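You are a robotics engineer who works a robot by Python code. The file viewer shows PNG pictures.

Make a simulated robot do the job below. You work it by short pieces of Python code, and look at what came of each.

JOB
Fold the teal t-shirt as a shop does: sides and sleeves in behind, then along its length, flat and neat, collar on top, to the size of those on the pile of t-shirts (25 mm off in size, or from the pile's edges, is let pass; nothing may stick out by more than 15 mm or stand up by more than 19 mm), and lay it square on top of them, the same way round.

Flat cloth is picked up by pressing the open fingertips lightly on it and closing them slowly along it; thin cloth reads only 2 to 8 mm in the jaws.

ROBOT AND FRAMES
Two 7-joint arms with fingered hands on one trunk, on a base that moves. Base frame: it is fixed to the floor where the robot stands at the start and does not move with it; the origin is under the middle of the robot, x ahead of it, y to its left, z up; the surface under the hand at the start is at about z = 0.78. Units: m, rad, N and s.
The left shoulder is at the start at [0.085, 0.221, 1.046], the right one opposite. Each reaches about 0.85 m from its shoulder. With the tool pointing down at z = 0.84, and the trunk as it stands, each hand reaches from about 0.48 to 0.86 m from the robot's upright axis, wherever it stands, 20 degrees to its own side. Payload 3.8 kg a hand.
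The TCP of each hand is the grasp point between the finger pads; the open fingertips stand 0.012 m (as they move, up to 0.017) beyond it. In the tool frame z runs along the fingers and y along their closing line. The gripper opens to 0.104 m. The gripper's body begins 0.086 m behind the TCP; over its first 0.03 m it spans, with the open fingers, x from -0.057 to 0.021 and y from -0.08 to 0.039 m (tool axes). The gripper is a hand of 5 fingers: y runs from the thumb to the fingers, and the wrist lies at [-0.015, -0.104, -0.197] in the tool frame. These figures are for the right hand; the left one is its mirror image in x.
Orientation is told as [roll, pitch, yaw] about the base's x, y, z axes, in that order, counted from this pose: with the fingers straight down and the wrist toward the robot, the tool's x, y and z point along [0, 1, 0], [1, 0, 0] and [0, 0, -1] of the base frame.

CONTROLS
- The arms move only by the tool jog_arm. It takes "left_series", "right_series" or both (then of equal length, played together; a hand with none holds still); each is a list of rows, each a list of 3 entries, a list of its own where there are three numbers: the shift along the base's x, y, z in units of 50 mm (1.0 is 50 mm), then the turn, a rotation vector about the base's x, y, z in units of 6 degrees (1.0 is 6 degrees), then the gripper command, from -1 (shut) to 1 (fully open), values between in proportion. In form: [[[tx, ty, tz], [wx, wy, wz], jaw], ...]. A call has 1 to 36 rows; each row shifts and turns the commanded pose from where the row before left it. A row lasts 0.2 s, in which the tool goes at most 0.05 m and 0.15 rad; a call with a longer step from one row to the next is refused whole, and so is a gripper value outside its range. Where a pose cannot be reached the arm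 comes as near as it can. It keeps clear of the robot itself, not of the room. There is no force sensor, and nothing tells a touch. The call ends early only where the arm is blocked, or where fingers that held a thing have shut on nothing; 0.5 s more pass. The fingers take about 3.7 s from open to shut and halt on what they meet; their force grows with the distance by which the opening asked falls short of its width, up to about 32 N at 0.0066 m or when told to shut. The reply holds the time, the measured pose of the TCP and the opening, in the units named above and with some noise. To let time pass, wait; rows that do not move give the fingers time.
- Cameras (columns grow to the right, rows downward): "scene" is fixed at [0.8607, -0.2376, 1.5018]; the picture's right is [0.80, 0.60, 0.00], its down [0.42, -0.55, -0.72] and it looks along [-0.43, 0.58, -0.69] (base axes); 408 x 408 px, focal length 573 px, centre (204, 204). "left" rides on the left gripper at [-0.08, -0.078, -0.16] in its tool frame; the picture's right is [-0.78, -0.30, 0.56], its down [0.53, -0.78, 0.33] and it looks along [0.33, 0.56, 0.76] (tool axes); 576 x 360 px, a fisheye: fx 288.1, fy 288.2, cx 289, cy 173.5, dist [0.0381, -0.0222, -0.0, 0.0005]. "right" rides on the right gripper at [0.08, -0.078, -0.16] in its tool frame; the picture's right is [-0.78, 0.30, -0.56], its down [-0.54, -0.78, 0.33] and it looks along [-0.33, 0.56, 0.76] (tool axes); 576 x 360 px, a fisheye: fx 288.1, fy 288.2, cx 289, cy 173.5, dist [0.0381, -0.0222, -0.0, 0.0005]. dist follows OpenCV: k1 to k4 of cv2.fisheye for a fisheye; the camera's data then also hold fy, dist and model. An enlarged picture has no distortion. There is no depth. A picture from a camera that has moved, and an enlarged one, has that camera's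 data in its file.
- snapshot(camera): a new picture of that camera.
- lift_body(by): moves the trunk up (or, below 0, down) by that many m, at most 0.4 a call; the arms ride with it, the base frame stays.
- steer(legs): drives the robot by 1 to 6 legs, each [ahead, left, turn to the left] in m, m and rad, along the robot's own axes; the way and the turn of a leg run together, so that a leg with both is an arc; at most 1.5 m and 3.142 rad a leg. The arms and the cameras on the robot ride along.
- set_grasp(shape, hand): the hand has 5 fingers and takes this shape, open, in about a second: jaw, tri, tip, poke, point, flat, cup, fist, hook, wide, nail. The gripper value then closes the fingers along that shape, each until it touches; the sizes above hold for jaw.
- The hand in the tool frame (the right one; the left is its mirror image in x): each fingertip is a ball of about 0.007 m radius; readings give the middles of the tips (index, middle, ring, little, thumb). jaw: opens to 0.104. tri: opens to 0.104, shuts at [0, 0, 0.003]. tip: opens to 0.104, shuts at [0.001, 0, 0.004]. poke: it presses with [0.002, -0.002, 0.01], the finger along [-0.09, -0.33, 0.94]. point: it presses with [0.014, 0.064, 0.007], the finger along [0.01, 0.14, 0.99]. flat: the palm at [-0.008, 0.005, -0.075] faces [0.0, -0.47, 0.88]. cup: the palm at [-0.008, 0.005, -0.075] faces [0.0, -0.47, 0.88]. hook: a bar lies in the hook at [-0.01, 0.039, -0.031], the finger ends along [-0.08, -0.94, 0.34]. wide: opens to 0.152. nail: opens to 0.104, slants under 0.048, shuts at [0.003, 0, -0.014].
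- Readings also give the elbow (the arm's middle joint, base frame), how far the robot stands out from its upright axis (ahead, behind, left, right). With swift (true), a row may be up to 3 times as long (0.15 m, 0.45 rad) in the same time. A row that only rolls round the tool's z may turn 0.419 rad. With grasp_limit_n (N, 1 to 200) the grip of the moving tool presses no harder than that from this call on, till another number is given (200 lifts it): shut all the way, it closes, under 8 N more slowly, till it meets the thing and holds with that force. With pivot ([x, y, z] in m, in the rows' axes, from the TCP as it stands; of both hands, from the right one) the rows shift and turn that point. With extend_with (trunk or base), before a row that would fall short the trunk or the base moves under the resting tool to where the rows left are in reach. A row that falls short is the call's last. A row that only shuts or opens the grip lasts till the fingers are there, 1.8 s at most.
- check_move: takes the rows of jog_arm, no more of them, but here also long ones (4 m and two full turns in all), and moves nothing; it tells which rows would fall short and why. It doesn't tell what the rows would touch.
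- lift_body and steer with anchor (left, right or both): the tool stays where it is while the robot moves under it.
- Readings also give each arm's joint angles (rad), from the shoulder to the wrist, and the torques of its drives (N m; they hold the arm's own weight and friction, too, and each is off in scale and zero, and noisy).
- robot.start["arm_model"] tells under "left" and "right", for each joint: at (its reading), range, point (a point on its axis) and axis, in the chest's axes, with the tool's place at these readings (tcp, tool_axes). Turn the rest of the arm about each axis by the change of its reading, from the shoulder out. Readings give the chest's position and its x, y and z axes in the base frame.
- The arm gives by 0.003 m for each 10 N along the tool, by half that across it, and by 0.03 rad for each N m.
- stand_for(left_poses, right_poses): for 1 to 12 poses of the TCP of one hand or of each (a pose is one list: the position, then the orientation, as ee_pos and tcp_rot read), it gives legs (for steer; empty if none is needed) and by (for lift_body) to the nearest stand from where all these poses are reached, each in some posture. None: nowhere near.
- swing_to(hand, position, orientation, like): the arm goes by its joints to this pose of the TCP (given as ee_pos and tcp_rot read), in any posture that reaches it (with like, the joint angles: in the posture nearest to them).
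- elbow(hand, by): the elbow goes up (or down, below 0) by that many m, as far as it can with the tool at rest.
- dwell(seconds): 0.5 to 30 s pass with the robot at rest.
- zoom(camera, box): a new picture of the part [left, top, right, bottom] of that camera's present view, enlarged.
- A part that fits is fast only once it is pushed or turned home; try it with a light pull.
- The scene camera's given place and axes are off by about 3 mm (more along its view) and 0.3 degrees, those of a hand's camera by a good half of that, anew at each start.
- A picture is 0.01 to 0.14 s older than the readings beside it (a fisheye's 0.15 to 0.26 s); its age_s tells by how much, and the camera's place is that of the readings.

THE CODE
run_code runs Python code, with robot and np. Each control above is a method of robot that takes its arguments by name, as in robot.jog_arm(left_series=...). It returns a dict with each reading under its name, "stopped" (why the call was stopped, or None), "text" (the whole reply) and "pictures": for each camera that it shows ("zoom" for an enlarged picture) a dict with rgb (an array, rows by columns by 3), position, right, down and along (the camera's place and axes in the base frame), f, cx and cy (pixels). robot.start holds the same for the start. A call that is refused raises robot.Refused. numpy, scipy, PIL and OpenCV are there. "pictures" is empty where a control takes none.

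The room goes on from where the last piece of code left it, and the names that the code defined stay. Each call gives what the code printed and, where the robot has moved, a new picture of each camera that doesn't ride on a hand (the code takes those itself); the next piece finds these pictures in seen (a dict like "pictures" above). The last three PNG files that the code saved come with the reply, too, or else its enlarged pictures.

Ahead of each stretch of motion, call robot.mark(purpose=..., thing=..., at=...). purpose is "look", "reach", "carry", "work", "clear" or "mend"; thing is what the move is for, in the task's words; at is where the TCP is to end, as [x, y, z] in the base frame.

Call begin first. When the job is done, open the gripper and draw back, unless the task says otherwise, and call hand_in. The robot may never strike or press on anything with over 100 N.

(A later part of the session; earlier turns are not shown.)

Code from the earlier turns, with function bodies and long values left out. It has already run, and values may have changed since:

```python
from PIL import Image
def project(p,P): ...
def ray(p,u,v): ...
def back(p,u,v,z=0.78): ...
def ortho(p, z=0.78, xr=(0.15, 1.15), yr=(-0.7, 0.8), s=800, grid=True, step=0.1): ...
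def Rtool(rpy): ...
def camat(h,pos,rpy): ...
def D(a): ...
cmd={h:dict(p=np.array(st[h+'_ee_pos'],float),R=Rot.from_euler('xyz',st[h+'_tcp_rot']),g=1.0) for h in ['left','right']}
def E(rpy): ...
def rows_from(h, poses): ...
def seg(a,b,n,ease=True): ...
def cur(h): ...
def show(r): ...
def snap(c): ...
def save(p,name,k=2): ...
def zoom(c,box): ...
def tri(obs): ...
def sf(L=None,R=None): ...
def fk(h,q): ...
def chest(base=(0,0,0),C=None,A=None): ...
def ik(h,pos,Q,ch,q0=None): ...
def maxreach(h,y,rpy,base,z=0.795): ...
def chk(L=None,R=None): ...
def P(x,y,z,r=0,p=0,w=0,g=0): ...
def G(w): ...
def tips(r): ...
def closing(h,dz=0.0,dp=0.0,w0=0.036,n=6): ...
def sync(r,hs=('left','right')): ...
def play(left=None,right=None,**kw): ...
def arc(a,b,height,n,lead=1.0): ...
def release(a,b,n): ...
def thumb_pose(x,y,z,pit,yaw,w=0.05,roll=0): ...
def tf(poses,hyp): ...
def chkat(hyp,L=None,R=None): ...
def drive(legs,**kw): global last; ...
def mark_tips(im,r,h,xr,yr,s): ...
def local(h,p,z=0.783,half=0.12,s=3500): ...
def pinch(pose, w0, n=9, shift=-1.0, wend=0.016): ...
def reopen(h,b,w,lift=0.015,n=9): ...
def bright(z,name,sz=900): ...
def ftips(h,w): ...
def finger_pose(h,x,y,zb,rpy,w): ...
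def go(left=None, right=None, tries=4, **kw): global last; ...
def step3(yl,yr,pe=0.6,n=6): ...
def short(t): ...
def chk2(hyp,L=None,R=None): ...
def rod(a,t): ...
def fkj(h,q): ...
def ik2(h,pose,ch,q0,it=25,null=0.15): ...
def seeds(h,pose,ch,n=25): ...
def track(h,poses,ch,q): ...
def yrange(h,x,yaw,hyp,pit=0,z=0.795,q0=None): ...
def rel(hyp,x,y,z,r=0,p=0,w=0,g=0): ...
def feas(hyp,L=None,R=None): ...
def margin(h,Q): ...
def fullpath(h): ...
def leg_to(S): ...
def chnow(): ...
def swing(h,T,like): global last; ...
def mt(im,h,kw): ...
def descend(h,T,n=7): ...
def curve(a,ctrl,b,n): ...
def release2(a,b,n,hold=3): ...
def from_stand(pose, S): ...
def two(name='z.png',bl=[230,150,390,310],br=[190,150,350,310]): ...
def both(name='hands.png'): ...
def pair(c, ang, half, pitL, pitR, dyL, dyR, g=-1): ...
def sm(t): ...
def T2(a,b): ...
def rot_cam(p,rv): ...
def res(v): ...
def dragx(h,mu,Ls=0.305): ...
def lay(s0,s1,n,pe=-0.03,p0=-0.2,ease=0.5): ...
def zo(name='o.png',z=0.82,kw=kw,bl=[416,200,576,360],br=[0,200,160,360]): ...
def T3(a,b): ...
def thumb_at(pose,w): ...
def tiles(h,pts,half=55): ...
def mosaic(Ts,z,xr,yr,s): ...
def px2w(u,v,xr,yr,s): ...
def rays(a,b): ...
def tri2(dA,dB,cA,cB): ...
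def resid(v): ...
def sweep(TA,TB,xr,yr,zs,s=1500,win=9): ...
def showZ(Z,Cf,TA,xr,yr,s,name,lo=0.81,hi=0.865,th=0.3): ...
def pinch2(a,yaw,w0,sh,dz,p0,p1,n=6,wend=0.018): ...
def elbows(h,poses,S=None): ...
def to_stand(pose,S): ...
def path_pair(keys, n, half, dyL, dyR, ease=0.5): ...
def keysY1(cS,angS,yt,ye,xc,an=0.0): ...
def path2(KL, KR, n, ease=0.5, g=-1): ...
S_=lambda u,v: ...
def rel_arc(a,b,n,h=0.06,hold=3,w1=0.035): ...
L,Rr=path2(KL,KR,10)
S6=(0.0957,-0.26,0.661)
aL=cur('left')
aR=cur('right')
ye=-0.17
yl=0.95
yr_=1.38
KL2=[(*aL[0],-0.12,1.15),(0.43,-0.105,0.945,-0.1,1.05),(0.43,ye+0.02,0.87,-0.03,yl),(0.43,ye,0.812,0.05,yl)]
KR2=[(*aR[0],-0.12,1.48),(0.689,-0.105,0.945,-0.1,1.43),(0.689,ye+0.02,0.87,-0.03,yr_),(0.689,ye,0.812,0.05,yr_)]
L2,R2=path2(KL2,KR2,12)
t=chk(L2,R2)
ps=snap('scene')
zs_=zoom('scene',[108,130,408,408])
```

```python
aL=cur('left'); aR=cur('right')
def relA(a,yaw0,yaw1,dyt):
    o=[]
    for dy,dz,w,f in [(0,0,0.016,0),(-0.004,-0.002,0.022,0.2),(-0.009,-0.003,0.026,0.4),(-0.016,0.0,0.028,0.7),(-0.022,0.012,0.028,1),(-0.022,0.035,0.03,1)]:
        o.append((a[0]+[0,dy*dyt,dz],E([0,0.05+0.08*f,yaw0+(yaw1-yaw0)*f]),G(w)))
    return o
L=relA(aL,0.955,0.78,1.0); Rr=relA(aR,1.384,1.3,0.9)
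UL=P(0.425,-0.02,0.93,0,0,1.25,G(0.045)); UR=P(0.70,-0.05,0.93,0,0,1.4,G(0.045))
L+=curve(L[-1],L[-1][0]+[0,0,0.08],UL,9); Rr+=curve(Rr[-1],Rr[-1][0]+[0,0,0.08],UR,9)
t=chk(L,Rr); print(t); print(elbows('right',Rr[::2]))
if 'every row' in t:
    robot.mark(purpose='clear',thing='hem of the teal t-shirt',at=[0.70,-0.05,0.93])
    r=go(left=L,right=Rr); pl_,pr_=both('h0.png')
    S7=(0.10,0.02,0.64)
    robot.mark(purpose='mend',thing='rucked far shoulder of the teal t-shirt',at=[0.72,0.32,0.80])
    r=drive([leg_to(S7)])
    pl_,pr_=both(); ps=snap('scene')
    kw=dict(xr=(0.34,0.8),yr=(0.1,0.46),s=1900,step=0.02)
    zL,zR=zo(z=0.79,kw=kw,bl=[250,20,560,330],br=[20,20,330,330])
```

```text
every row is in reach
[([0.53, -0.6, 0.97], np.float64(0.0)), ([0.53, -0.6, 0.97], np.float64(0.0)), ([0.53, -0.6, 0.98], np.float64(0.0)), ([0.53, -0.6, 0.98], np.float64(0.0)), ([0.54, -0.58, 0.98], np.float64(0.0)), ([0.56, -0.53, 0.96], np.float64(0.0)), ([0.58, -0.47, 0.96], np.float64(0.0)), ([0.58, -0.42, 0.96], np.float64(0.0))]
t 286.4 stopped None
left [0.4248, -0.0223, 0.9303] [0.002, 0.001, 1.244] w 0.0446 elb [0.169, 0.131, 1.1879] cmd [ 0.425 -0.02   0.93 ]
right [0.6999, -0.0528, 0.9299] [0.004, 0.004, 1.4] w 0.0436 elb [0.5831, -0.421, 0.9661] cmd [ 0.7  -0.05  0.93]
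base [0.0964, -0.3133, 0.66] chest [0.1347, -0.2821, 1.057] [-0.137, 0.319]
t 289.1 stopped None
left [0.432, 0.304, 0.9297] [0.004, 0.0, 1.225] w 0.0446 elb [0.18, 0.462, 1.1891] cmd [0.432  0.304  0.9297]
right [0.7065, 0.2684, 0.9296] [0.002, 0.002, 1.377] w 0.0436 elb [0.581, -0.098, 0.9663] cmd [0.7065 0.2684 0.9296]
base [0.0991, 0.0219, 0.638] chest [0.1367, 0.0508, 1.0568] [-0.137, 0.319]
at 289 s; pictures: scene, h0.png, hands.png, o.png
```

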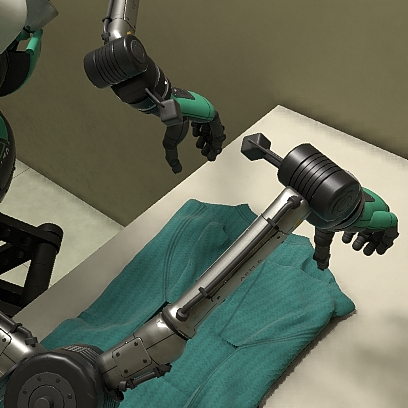

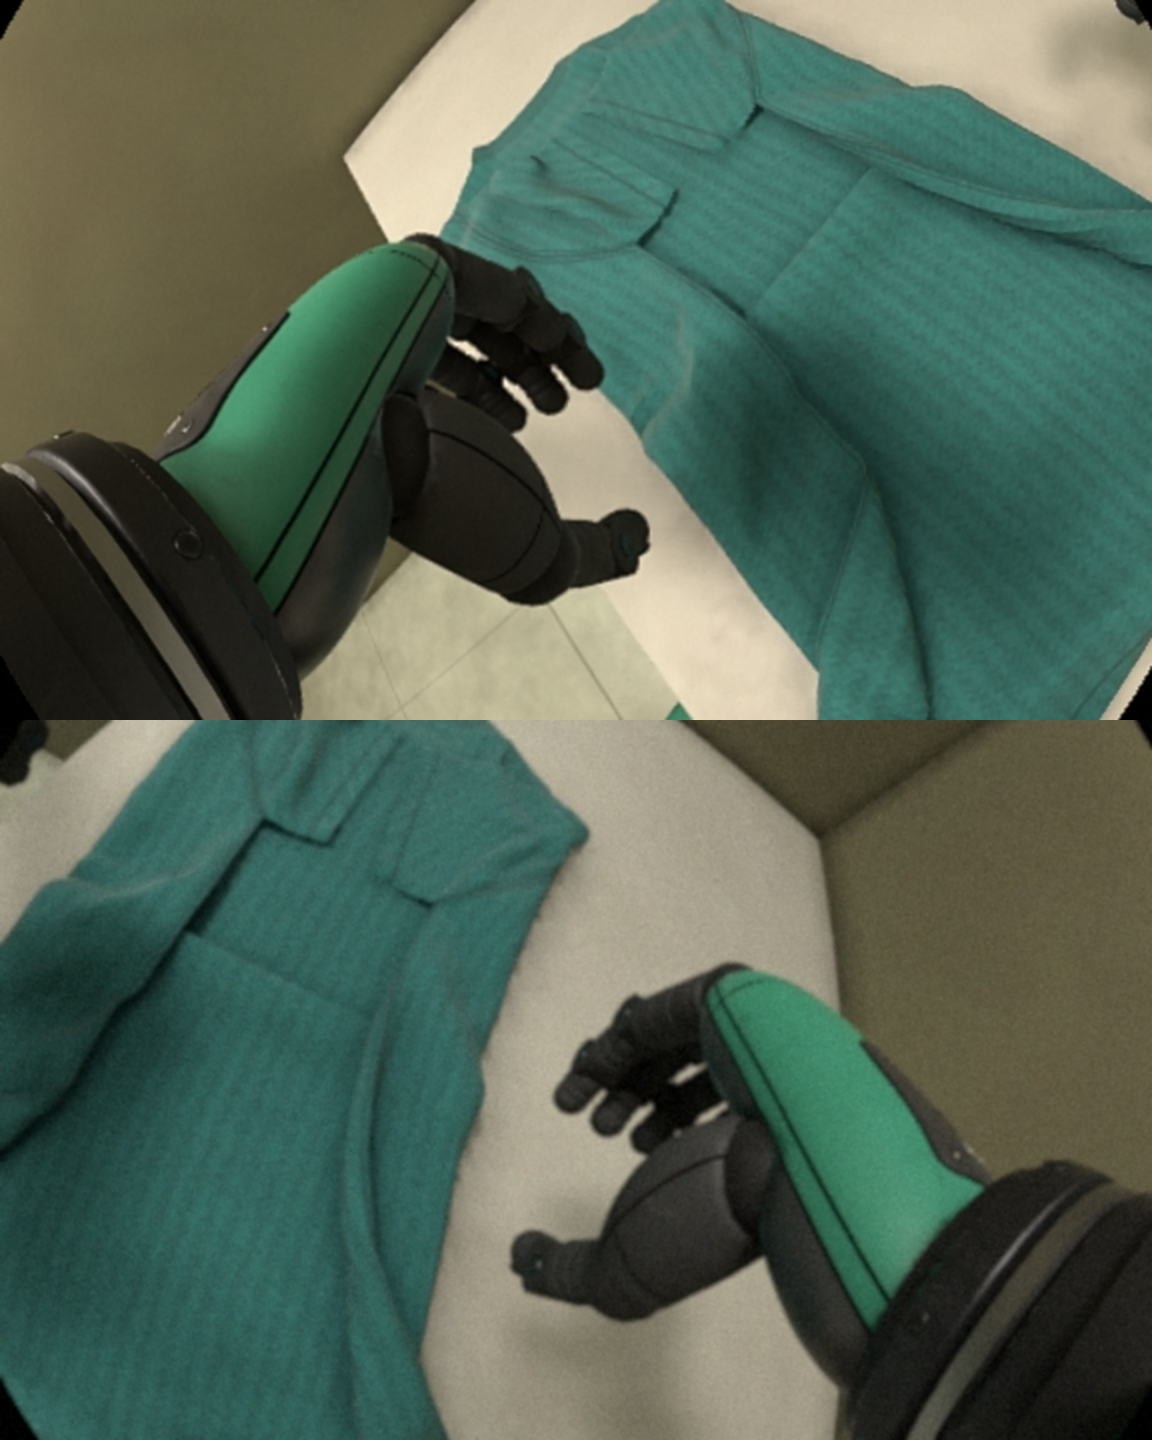

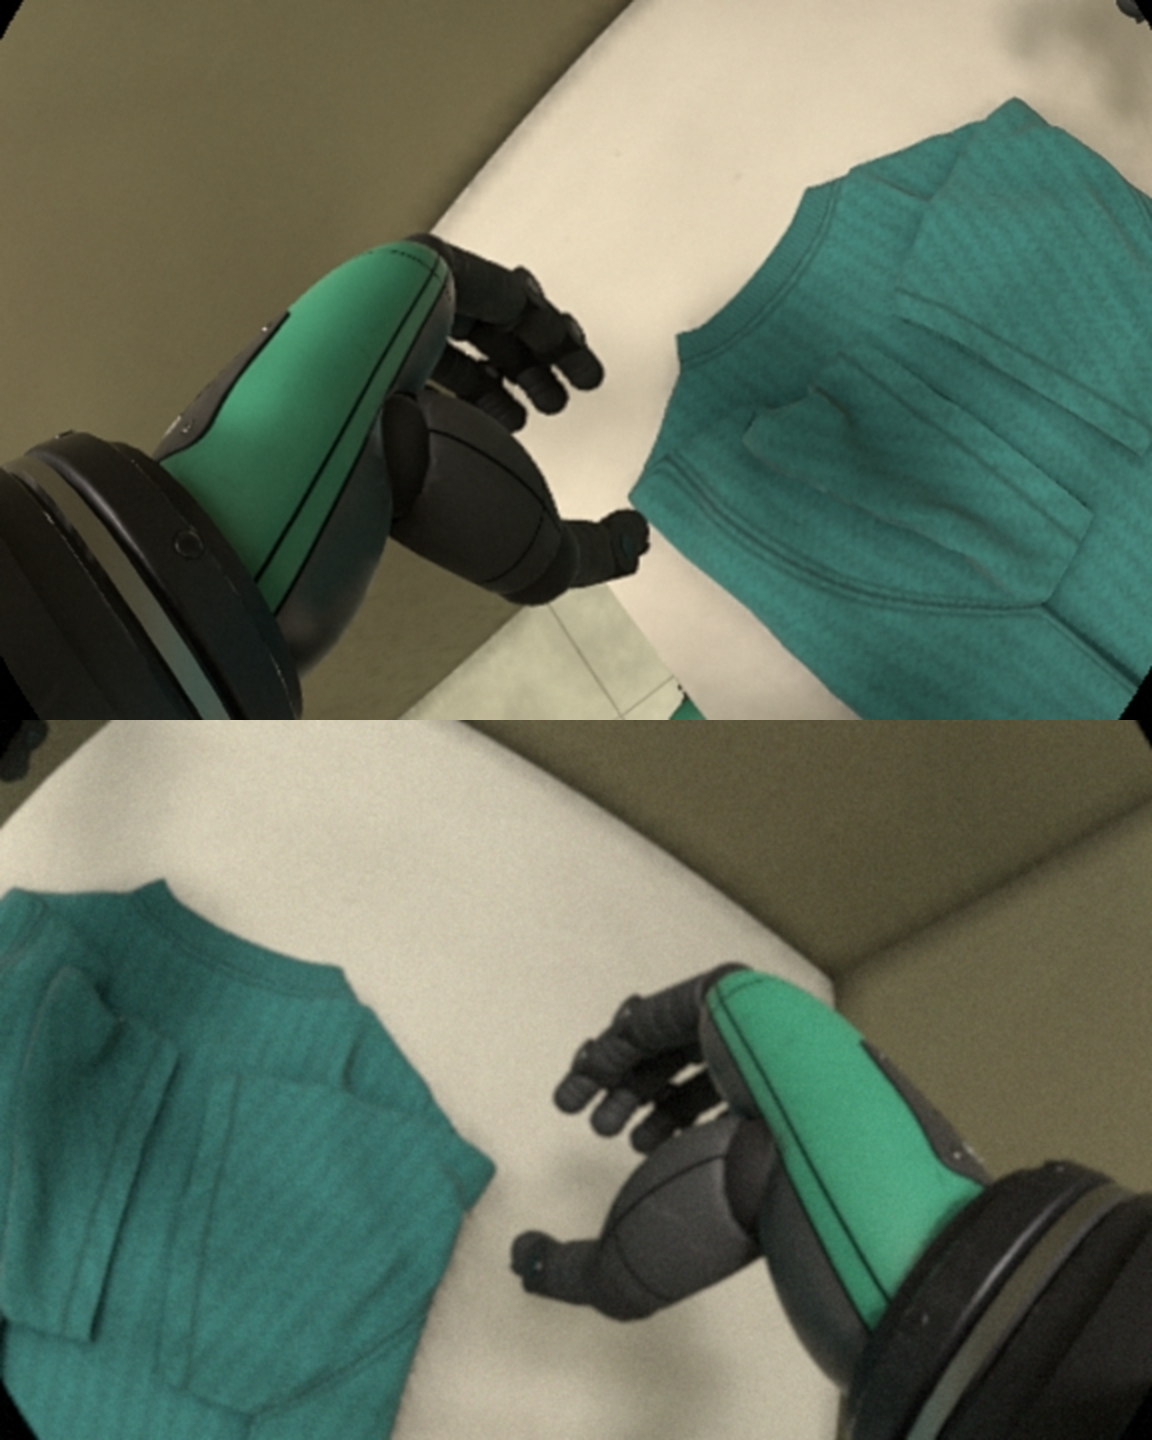

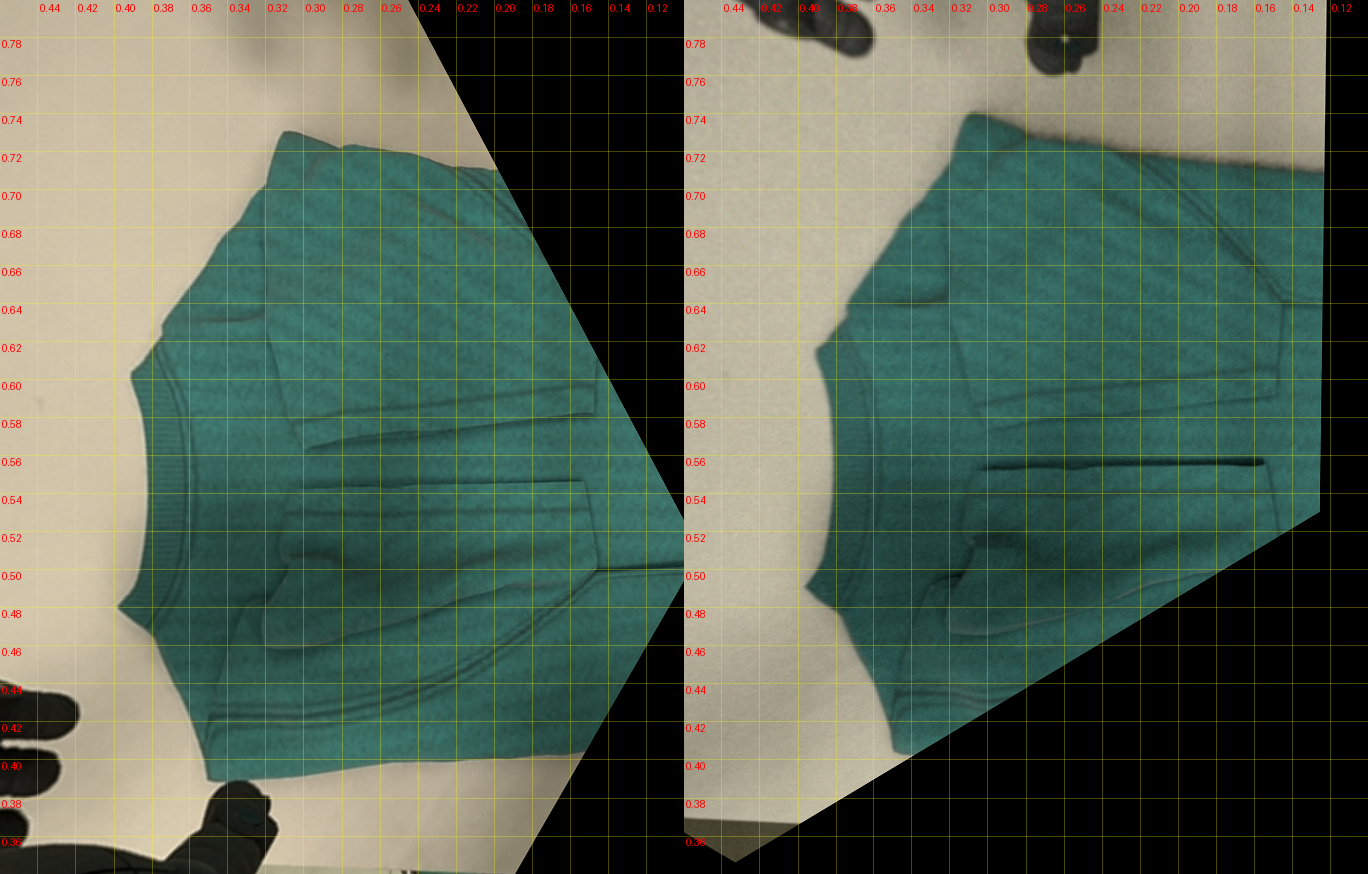

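```python
w0=0.046
TL=P(0.418,0.358,0.7925,0,0.05,1.45,G(w0)); TR=P(0.718,0.318,0.7935,0,0.05,1.25,G(w0))
L=descend('left',TL,9); Rr=descend('right',TR,9)
t=chk(L,Rr); print(t)
if 'every row' in t:
    r=go(left=L,right=Rr); tips(r); two('z0.png')
    zs_=zoom('scene',[148,130,408,390]); bright(zs_,'s.png',1000)
```

```text
every row is in reach
t 291.5 stopped None
left [0.4184, 0.3566, 0.7929] [0.002, 0.049, 1.448] w 0.0456 elb [0.187, 0.4891, 1.1231] cmd [0.418  0.358  0.7925]
right [0.7178, 0.3171, 0.794] [-0.002, 0.051, 1.252] w 0.0446 elb [0.563, -0.066, 0.923] cmd [0.718  0.318  0.7935]
base [0.0991, 0.0215, 0.638] chest [0.1364, 0.0498, 1.0571] [-0.137, 0.319]
left tips [[-0.0066, 0.0288, 0.0034], [0.0117, 0.0298, 0.0041], [0.0281, 0.0304, 0.0008], [0.0422, 0.0317, -0.0123], [0.0, -0.0309, 0.0029]] tq [12.14, 0.63, 5.96, -0.21, -0.41, -0.49, -0.01]
right tips [[0.0064, 0.0294, 0.004], [-0.0109, 0.0289, 0.0042], [-0.028, 0.0297, 0.0002], [-0.0424, 0.0323, -0.0121], [0.0004, -0.0313, 0.0032]] tq [17.08, 0.18, 7.01, 4.67, 0.02, 0.5, -0.01]
at 292 s; pictures: scene, z0.png, s.png
```

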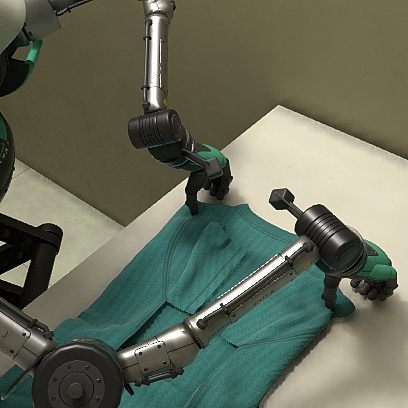

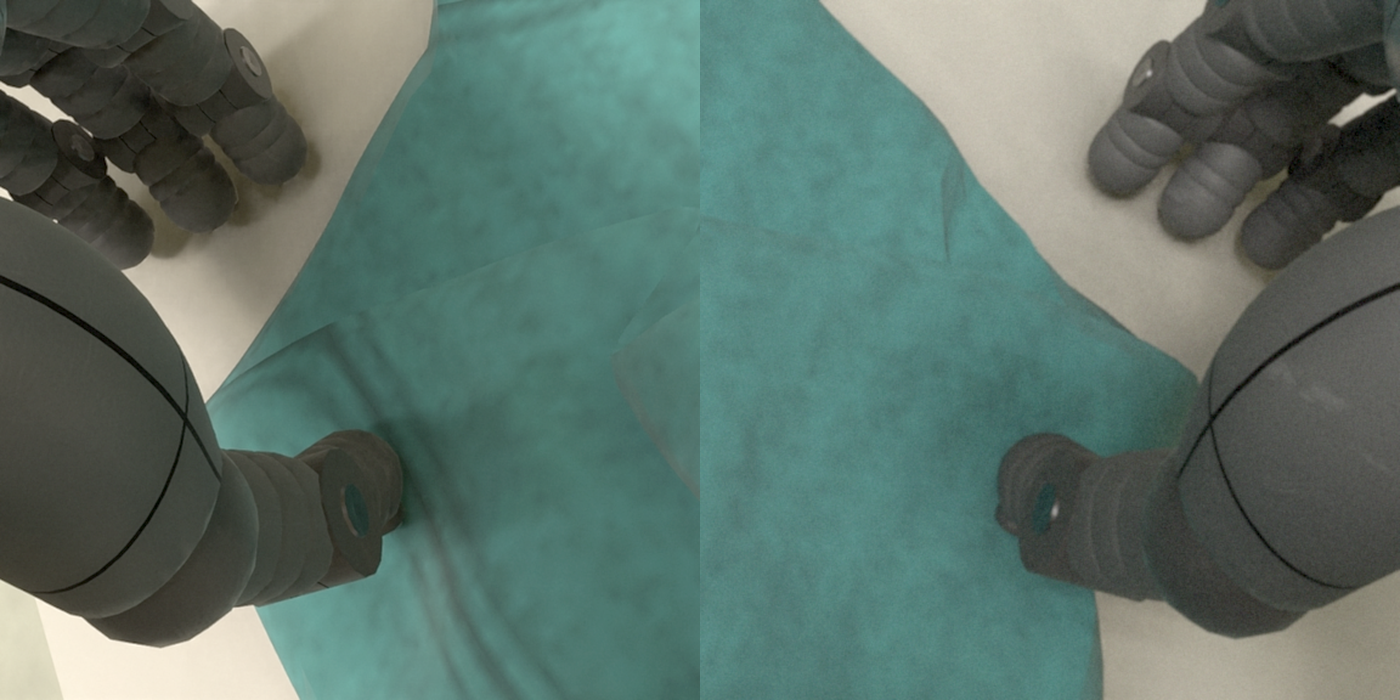

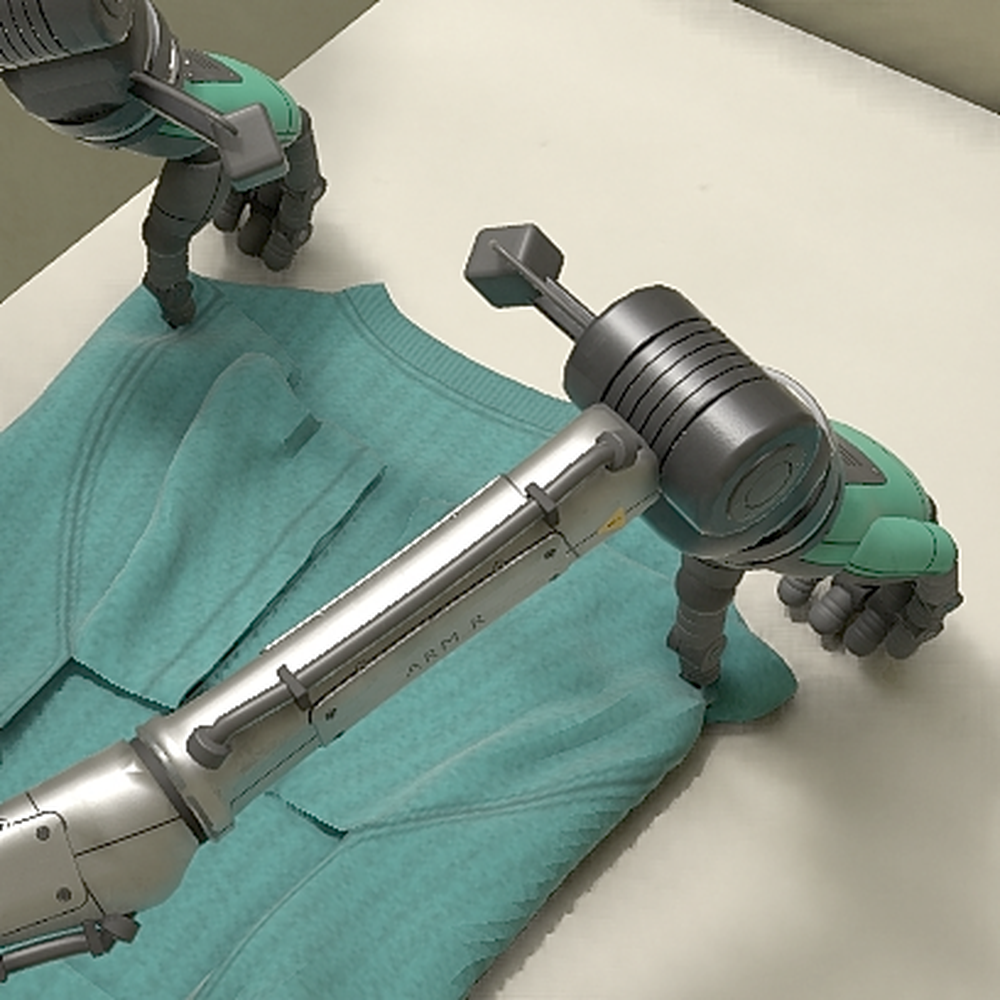

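```python
aL=cur('left'); aR=cur('right')
aL=(aL[0]+[0,0,-0.0015],aL[1],aL[2]); aR=(aR[0]+[0,0,-0.0015],aR[1],aR[2])
L=pinch2(aL,1.45,0.046,-0.019,-0.001,0.04,0.0,n=7); L.append((L[-1][0]+[0,0,-0.0005],L[-1][1],-1))
Rr=pinch2(aR,1.25,0.046,-0.019,-0.001,0.04,0.0,n=7); Rr.append((Rr[-1][0]+[0,0,-0.0005],Rr[-1][1],-1))
r=go(left=L,right=Rr,grasp_limit_n=14); tips(r); two()
zs_=zoom('scene',[148,130,408,390]); bright(zs_,'s.png',1000)
```

```text
t 294.1 stopped None
left [0.4165, 0.338, 0.7909] [-0.003, 0.004, 1.449] w 0.014 elb [0.205, 0.477, 1.121] cmd [0.4157 0.3391 0.7895]
right [0.7116, 0.299, 0.7923] [-0.002, -0.004, 1.25] w 0.0126 elb [0.56, -0.097, 0.9119] cmd [0.712  0.3    0.7905]
base [0.0991, 0.0215, 0.638] chest [0.1363, 0.0496, 1.0571] [-0.137, 0.319]
left tips [[-0.0051, 0.0095, 0.0024], [0.0103, 0.0124, 0.0028], [0.0279, 0.01, 0.0013], [0.0426, 0.0118, -0.0121], [-0.0008, -0.0045, -0.0011]] tq [10.95, 0.29, 5.15, -0.03, -0.12, -0.33, -0.02]
right tips [[0.0061, 0.011, 0.0026], [-0.0113, 0.0112, 0.0022], [-0.0275, 0.0085, 0.0013], [-0.0422, 0.0114, -0.0121], [0.0005, -0.004, 0.0007]] tq [16.03, 0.76, 6.92, 4.35, 0.0, 0.4, 0.01]
at 294 s; pictures: scene, z.png, s.png
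```

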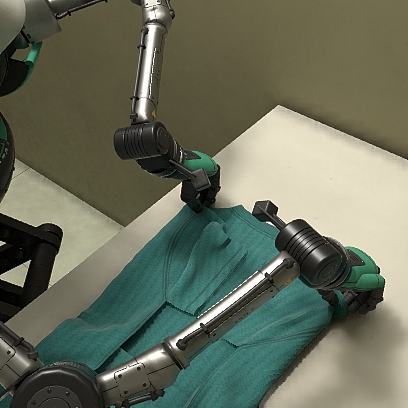

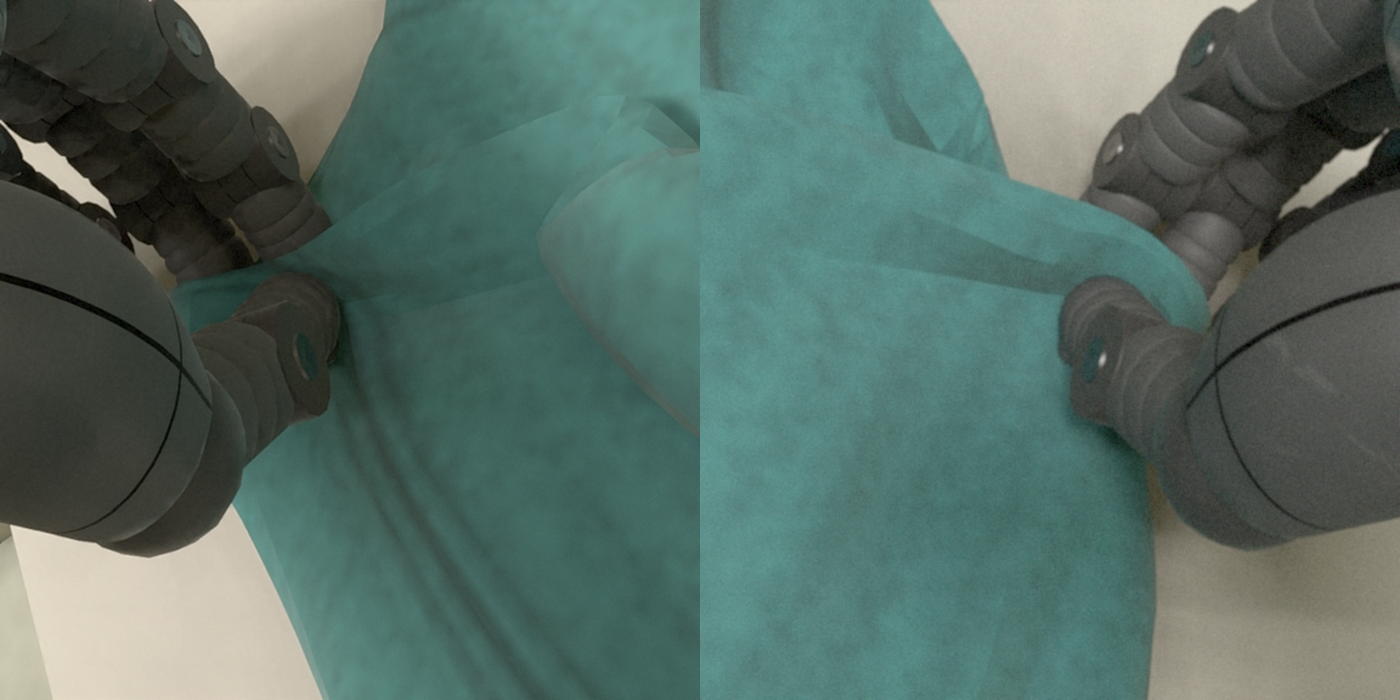

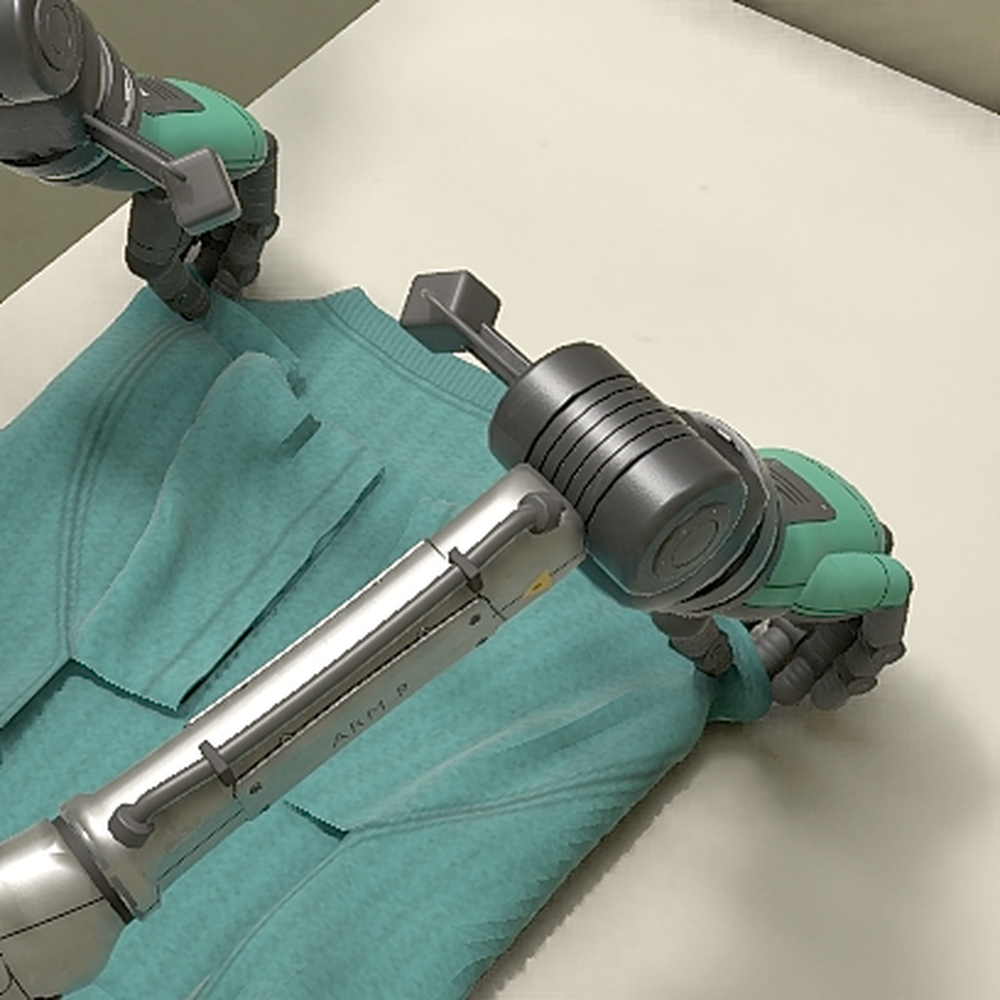

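```python
aL=cur('left'); aR=cur('right')
bL=P(0.418,0.425,0.812,0,-0.2,1.45,-1); bR=P(0.752,0.412,0.812,0,-0.28,1.3,-1)
L=curve(aL,aL[0]+[0,0.015,0.035],bL,10); Rr=curve(aR,aR[0]+[0.035,0.035,0.035],bR,10)
t=chk(L,Rr); print(t)
if 'every row' in t:
    r=go(left=L,right=Rr); tips(r); pl_,pr_=both()
    ps=snap('scene'); zs_=zoom('scene',[128,110,408,390]); bright(zs_,'s.png',1000)
    ortho(ps,z=0.79,xr=(0.33,0.8),yr=(-0.05,0.54),s=1700,step=0.05).save('o.png')
```

```text
every row is in reach
t 296.6 stopped None
left [0.4185, 0.4243, 0.8125] [-0.004, -0.204, 1.445] w 0.0042 elb [0.178, 0.487, 1.143] cmd [0.418 0.425 0.812]
right [0.7512, 0.4115, 0.8124] [0.0, -0.284, 1.302] w 0.0086 elb [0.5488, -0.0161, 0.92] cmd [0.752 0.412 0.812]
base [0.0991, 0.0215, 0.638] chest [0.1366, 0.0499, 1.0571] [-0.137, 0.319]
left tips [[-0.0056, 0.0096, 0.0037], [0.0102, 0.009, 0.0026], [0.0277, 0.0041, 0.0005], [0.0434, 0.006, -0.0124], [-0.0017, -0.0042, 0.001]] tq [11.3, 0.54, 5.27, -1.0, -0.68, -0.62, 0.01]
right tips [[0.0054, 0.01, 0.0039], [-0.0114, 0.0103, 0.0019], [-0.028, 0.0062, 0.0007], [-0.0429, 0.0079, -0.0123], [0.0005, -0.004, 0.0007]] tq [18.71, -0.1, 6.38, 6.14, 0.14, 0.97, 0.05]
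at 298 s; pictures: scene, hands.png, s.png, o.png
```

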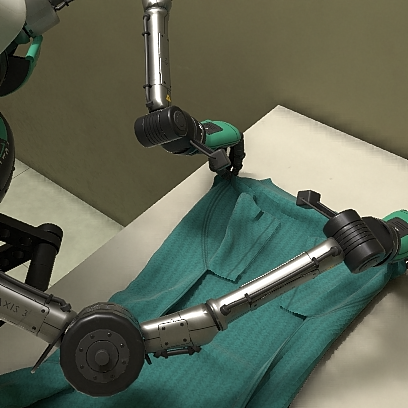

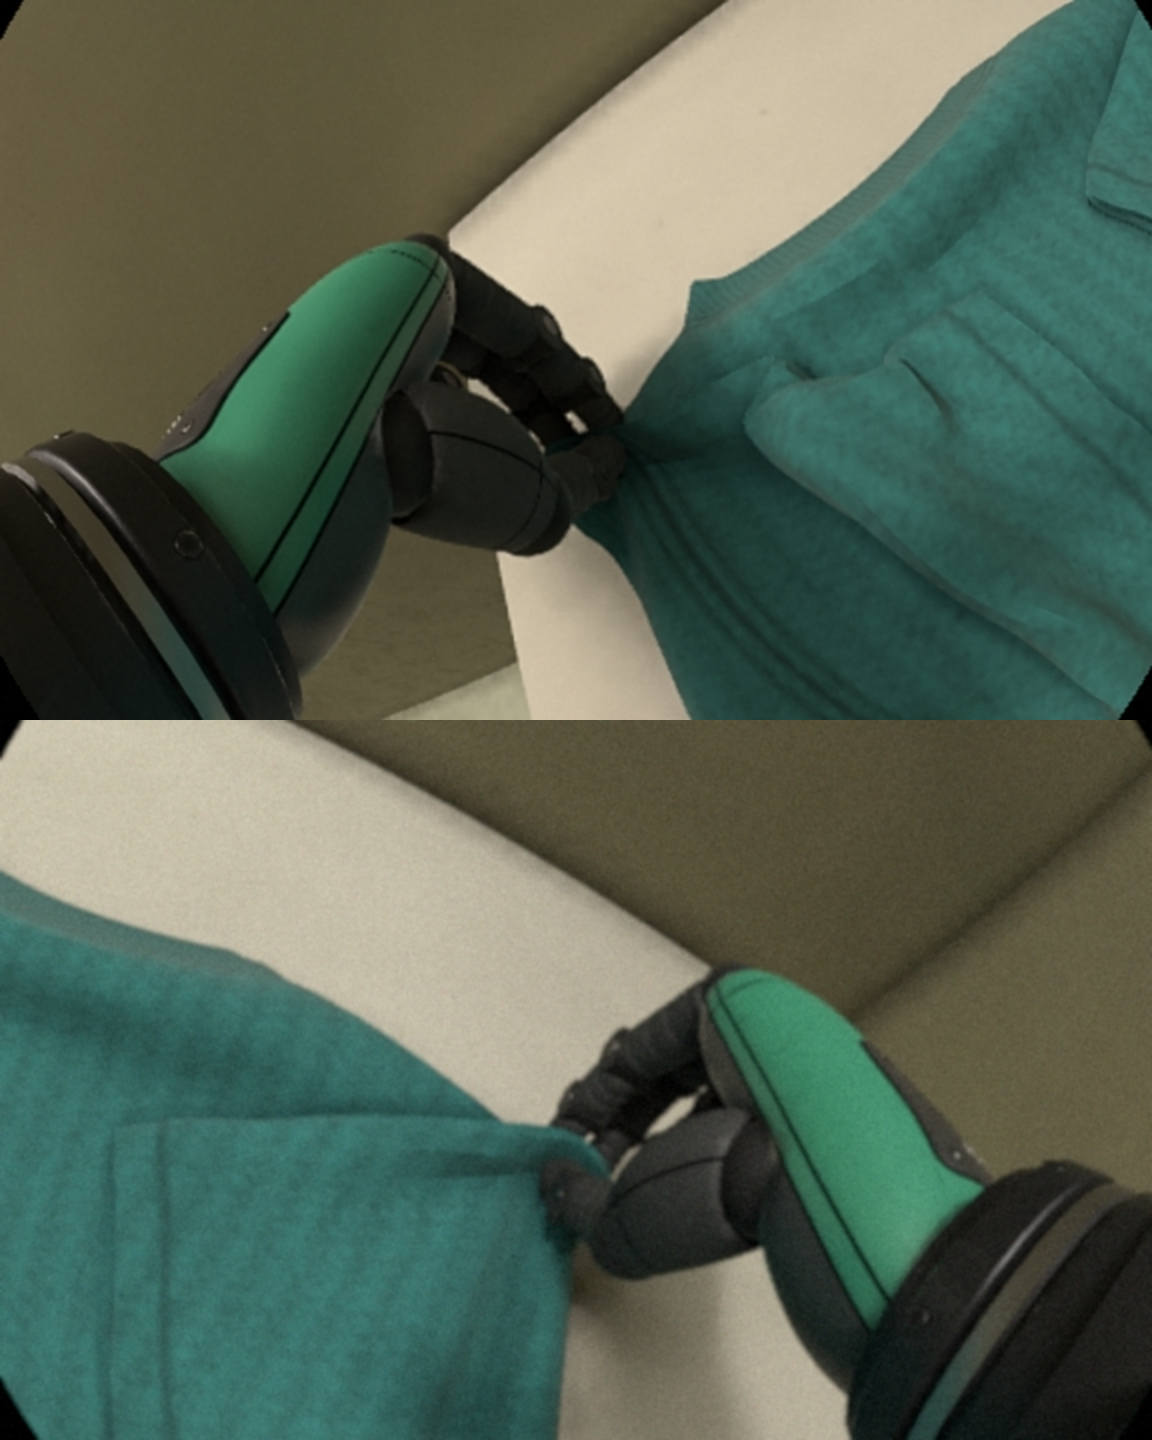

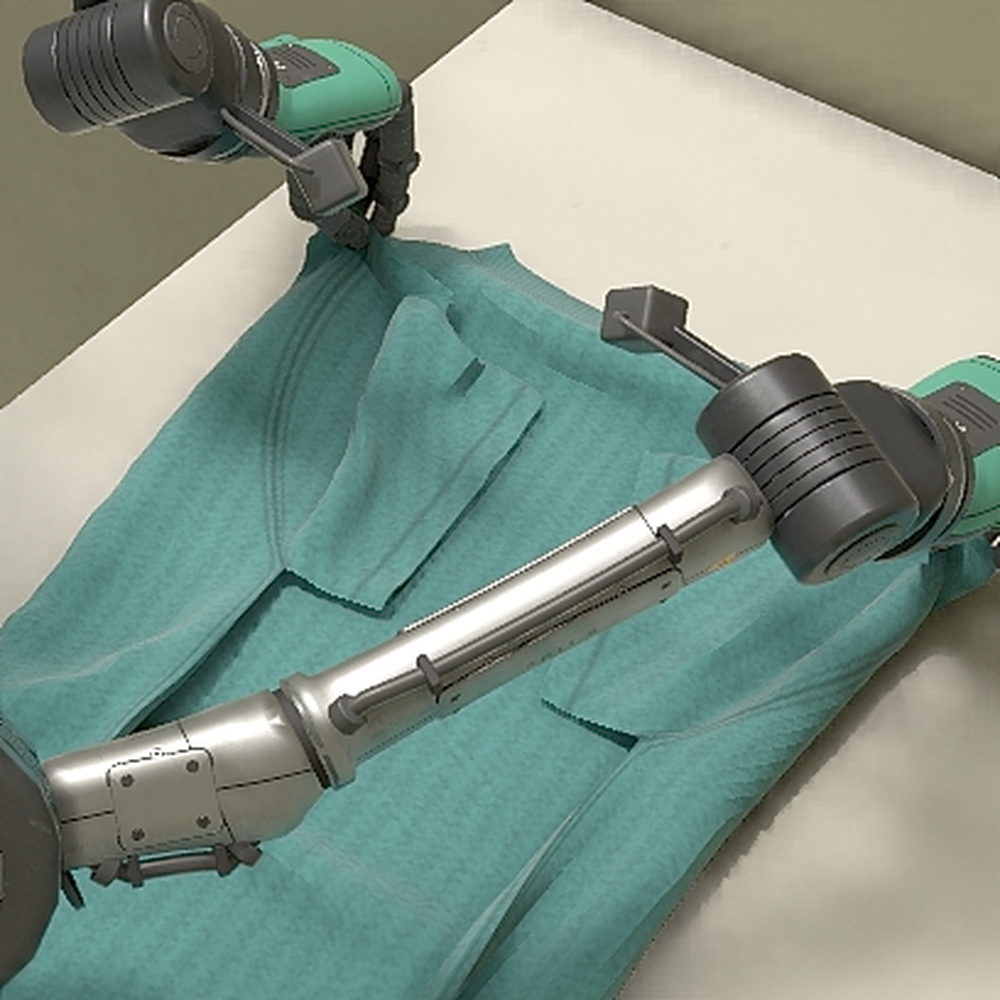

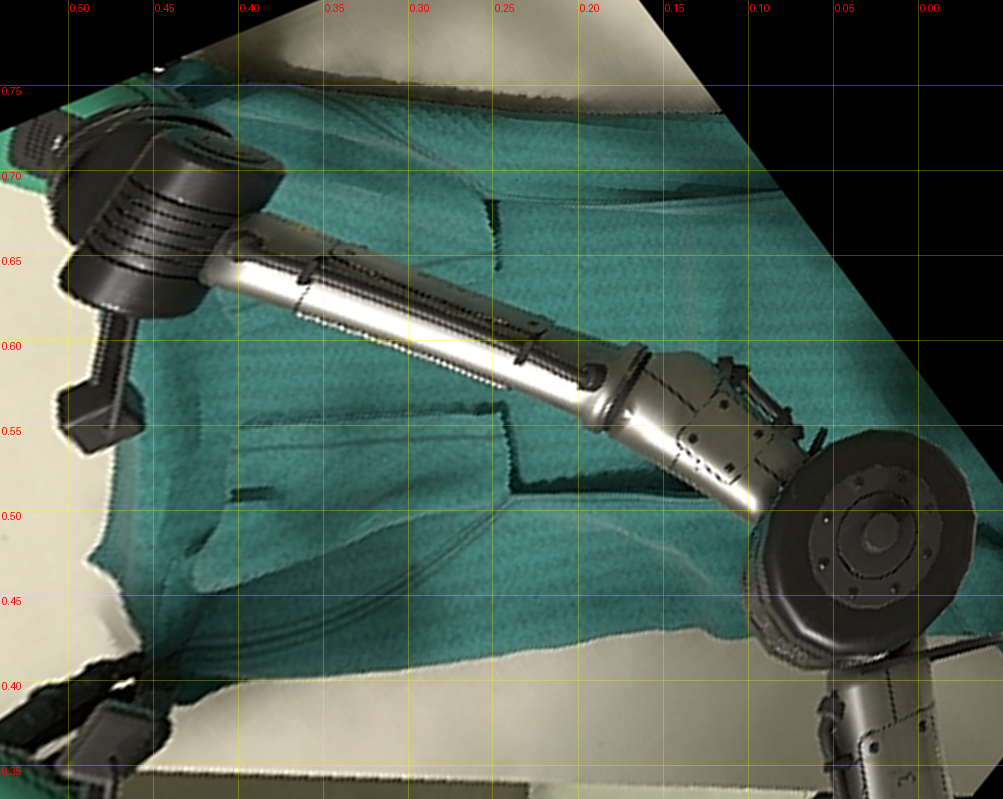

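```python
aL=cur('left'); aR=cur('right')
def relB(a,dy=0.006):
    o=[(a[0]+[0,dy*0.5,-0.008],a[1],-1),(a[0]+[0,dy,-0.012],a[1],G(0.016)),(a[0]+[0,dy+0.003,-0.012],a[1],G(0.022)),(a[0]+[0,dy+0.007,-0.011],a[1],G(0.028)),(a[0]+[0,dy+0.012,-0.002],a[1],G(0.032)),(a[0]+[0,dy+0.014,0.02],a[1],G(0.036))]
    return o
L=relB(aL); Rr=relB(aR,0.003)
S8=(-0.03,0.11,0.0)
WL=P(0.55,0.37,0.93,0,0,-0.1,G(0.04)); WR=P(0.47,-0.12,0.93,0,0,0.1,G(0.04))
UL=from_stand(WL,S8); UR=from_stand(WR,S8); print(np.round(UL[0],3),np.round(UR[0],3))
L+=curve(L[-1],L[-1][0]+[0,0,0.11],UL,18); Rr+=curve(Rr[-1],Rr[-1][0]+[0,0,0.11],UR,18)
t=chk(L,Rr); print(t); print(elbows('left',L[::3])); print(elbows('right',Rr[::3]))
```

```text
[0.41  0.576 0.93 ] [0.638 0.135 0.93 ]
every row is in reach
[([0.18, 0.49, 1.14], np.float64(0.0)), ([0.18, 0.49, 1.14], np.float64(0.0)), ([0.15, 0.49, 1.16], np.float64(0.0)), ([0.12, 0.5, 1.17], np.float64(0.0)), ([0.08, 0.51, 1.17], np.float64(0.0)), ([0.03, 0.52, 1.16], np.float64(0.0)), ([0.0, 0.53, 1.14], np.float64(0.0)), ([-0.01, 0.53, 1.13], np.float64(0.0))]
[([0.55, -0.01, 0.92], np.float64(0.0)), ([0.55, -0.0, 0.92], np.float64(0.0)), ([0.55, 0.0, 0.94], np.float64(0.0)), ([0.56, -0.0, 0.95], np.float64(0.0)), ([0.56, -0.02, 0.95], np.float64(0.0)), ([0.57, -0.06, 0.95], np.float64(0.0)), ([0.58, -0.12, 0.95], np.float64(0.0)), ([0.56, -0.19, 0.96], np.float64(0.0))]
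at 298 s; pictures: scene
```

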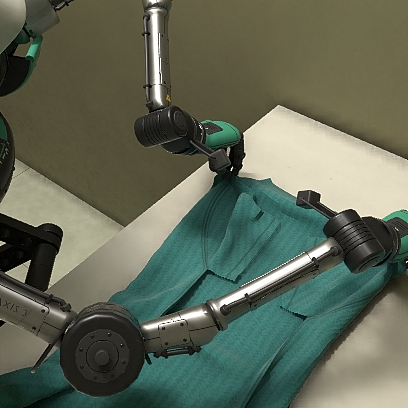

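```python
robot.mark(purpose='clear',thing='shoulders of the teal t-shirt',at=[float(v) for v in UR[0]])
r=go(left=L,right=Rr)
robot.mark(purpose='mend',thing='near side flap and sleeve of the teal t-shirt',at=[0.55,0.36,0.80])
r=drive([leg_to(S8)])
pl_,pr_=both(); ps=snap('scene')
kw=dict(xr=(0.33,0.82),yr=(-0.3,0.56),s=1500,step=0.05)
a=ortho(ps,z=0.787,**kw); b=ortho(pr_,z=0.787,**kw)
im=Image.new('RGB',(a.width,a.height*2)); im.paste(a,(0,0)); im.paste(b,(0,a.height)); im.save('o.png')
```

```text
t 302.8 stopped None
left [0.4105, 0.5749, 0.9308] [-0.002, -0.004, 0.536] w 0.0394 elb [-0.0169, 0.5279, 1.126] cmd [0.4102 0.5758 0.93  ]
right [0.637, 0.1337, 0.9309] [0.002, -0.005, 0.74] w 0.04 elb [0.5499, -0.2348, 0.966] cmd [0.6377 0.1345 0.93  ]
base [0.0991, 0.0215, 0.638] chest [0.1364, 0.0497, 1.0572] [-0.137, 0.319]
t 305.0 stopped None
left [0.5485, 0.3698, 0.9304] [0.0, -0.003, -0.101] w 0.0394 elb [0.1771, 0.5868, 1.126] cmd [0.5485 0.3698 0.9304]
right [0.4674, -0.1192, 0.9301] [0.002, -0.004, 0.101] w 0.04 elb [0.1771, -0.363, 0.9659] cmd [ 0.4674 -0.1192  0.9301]
base [-0.0299, 0.1126, 0.008] chest [0.0154, 0.1116, 1.0569] [-0.137, 0.319]
at 305 s; pictures: scene, hands.png, o.png
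```

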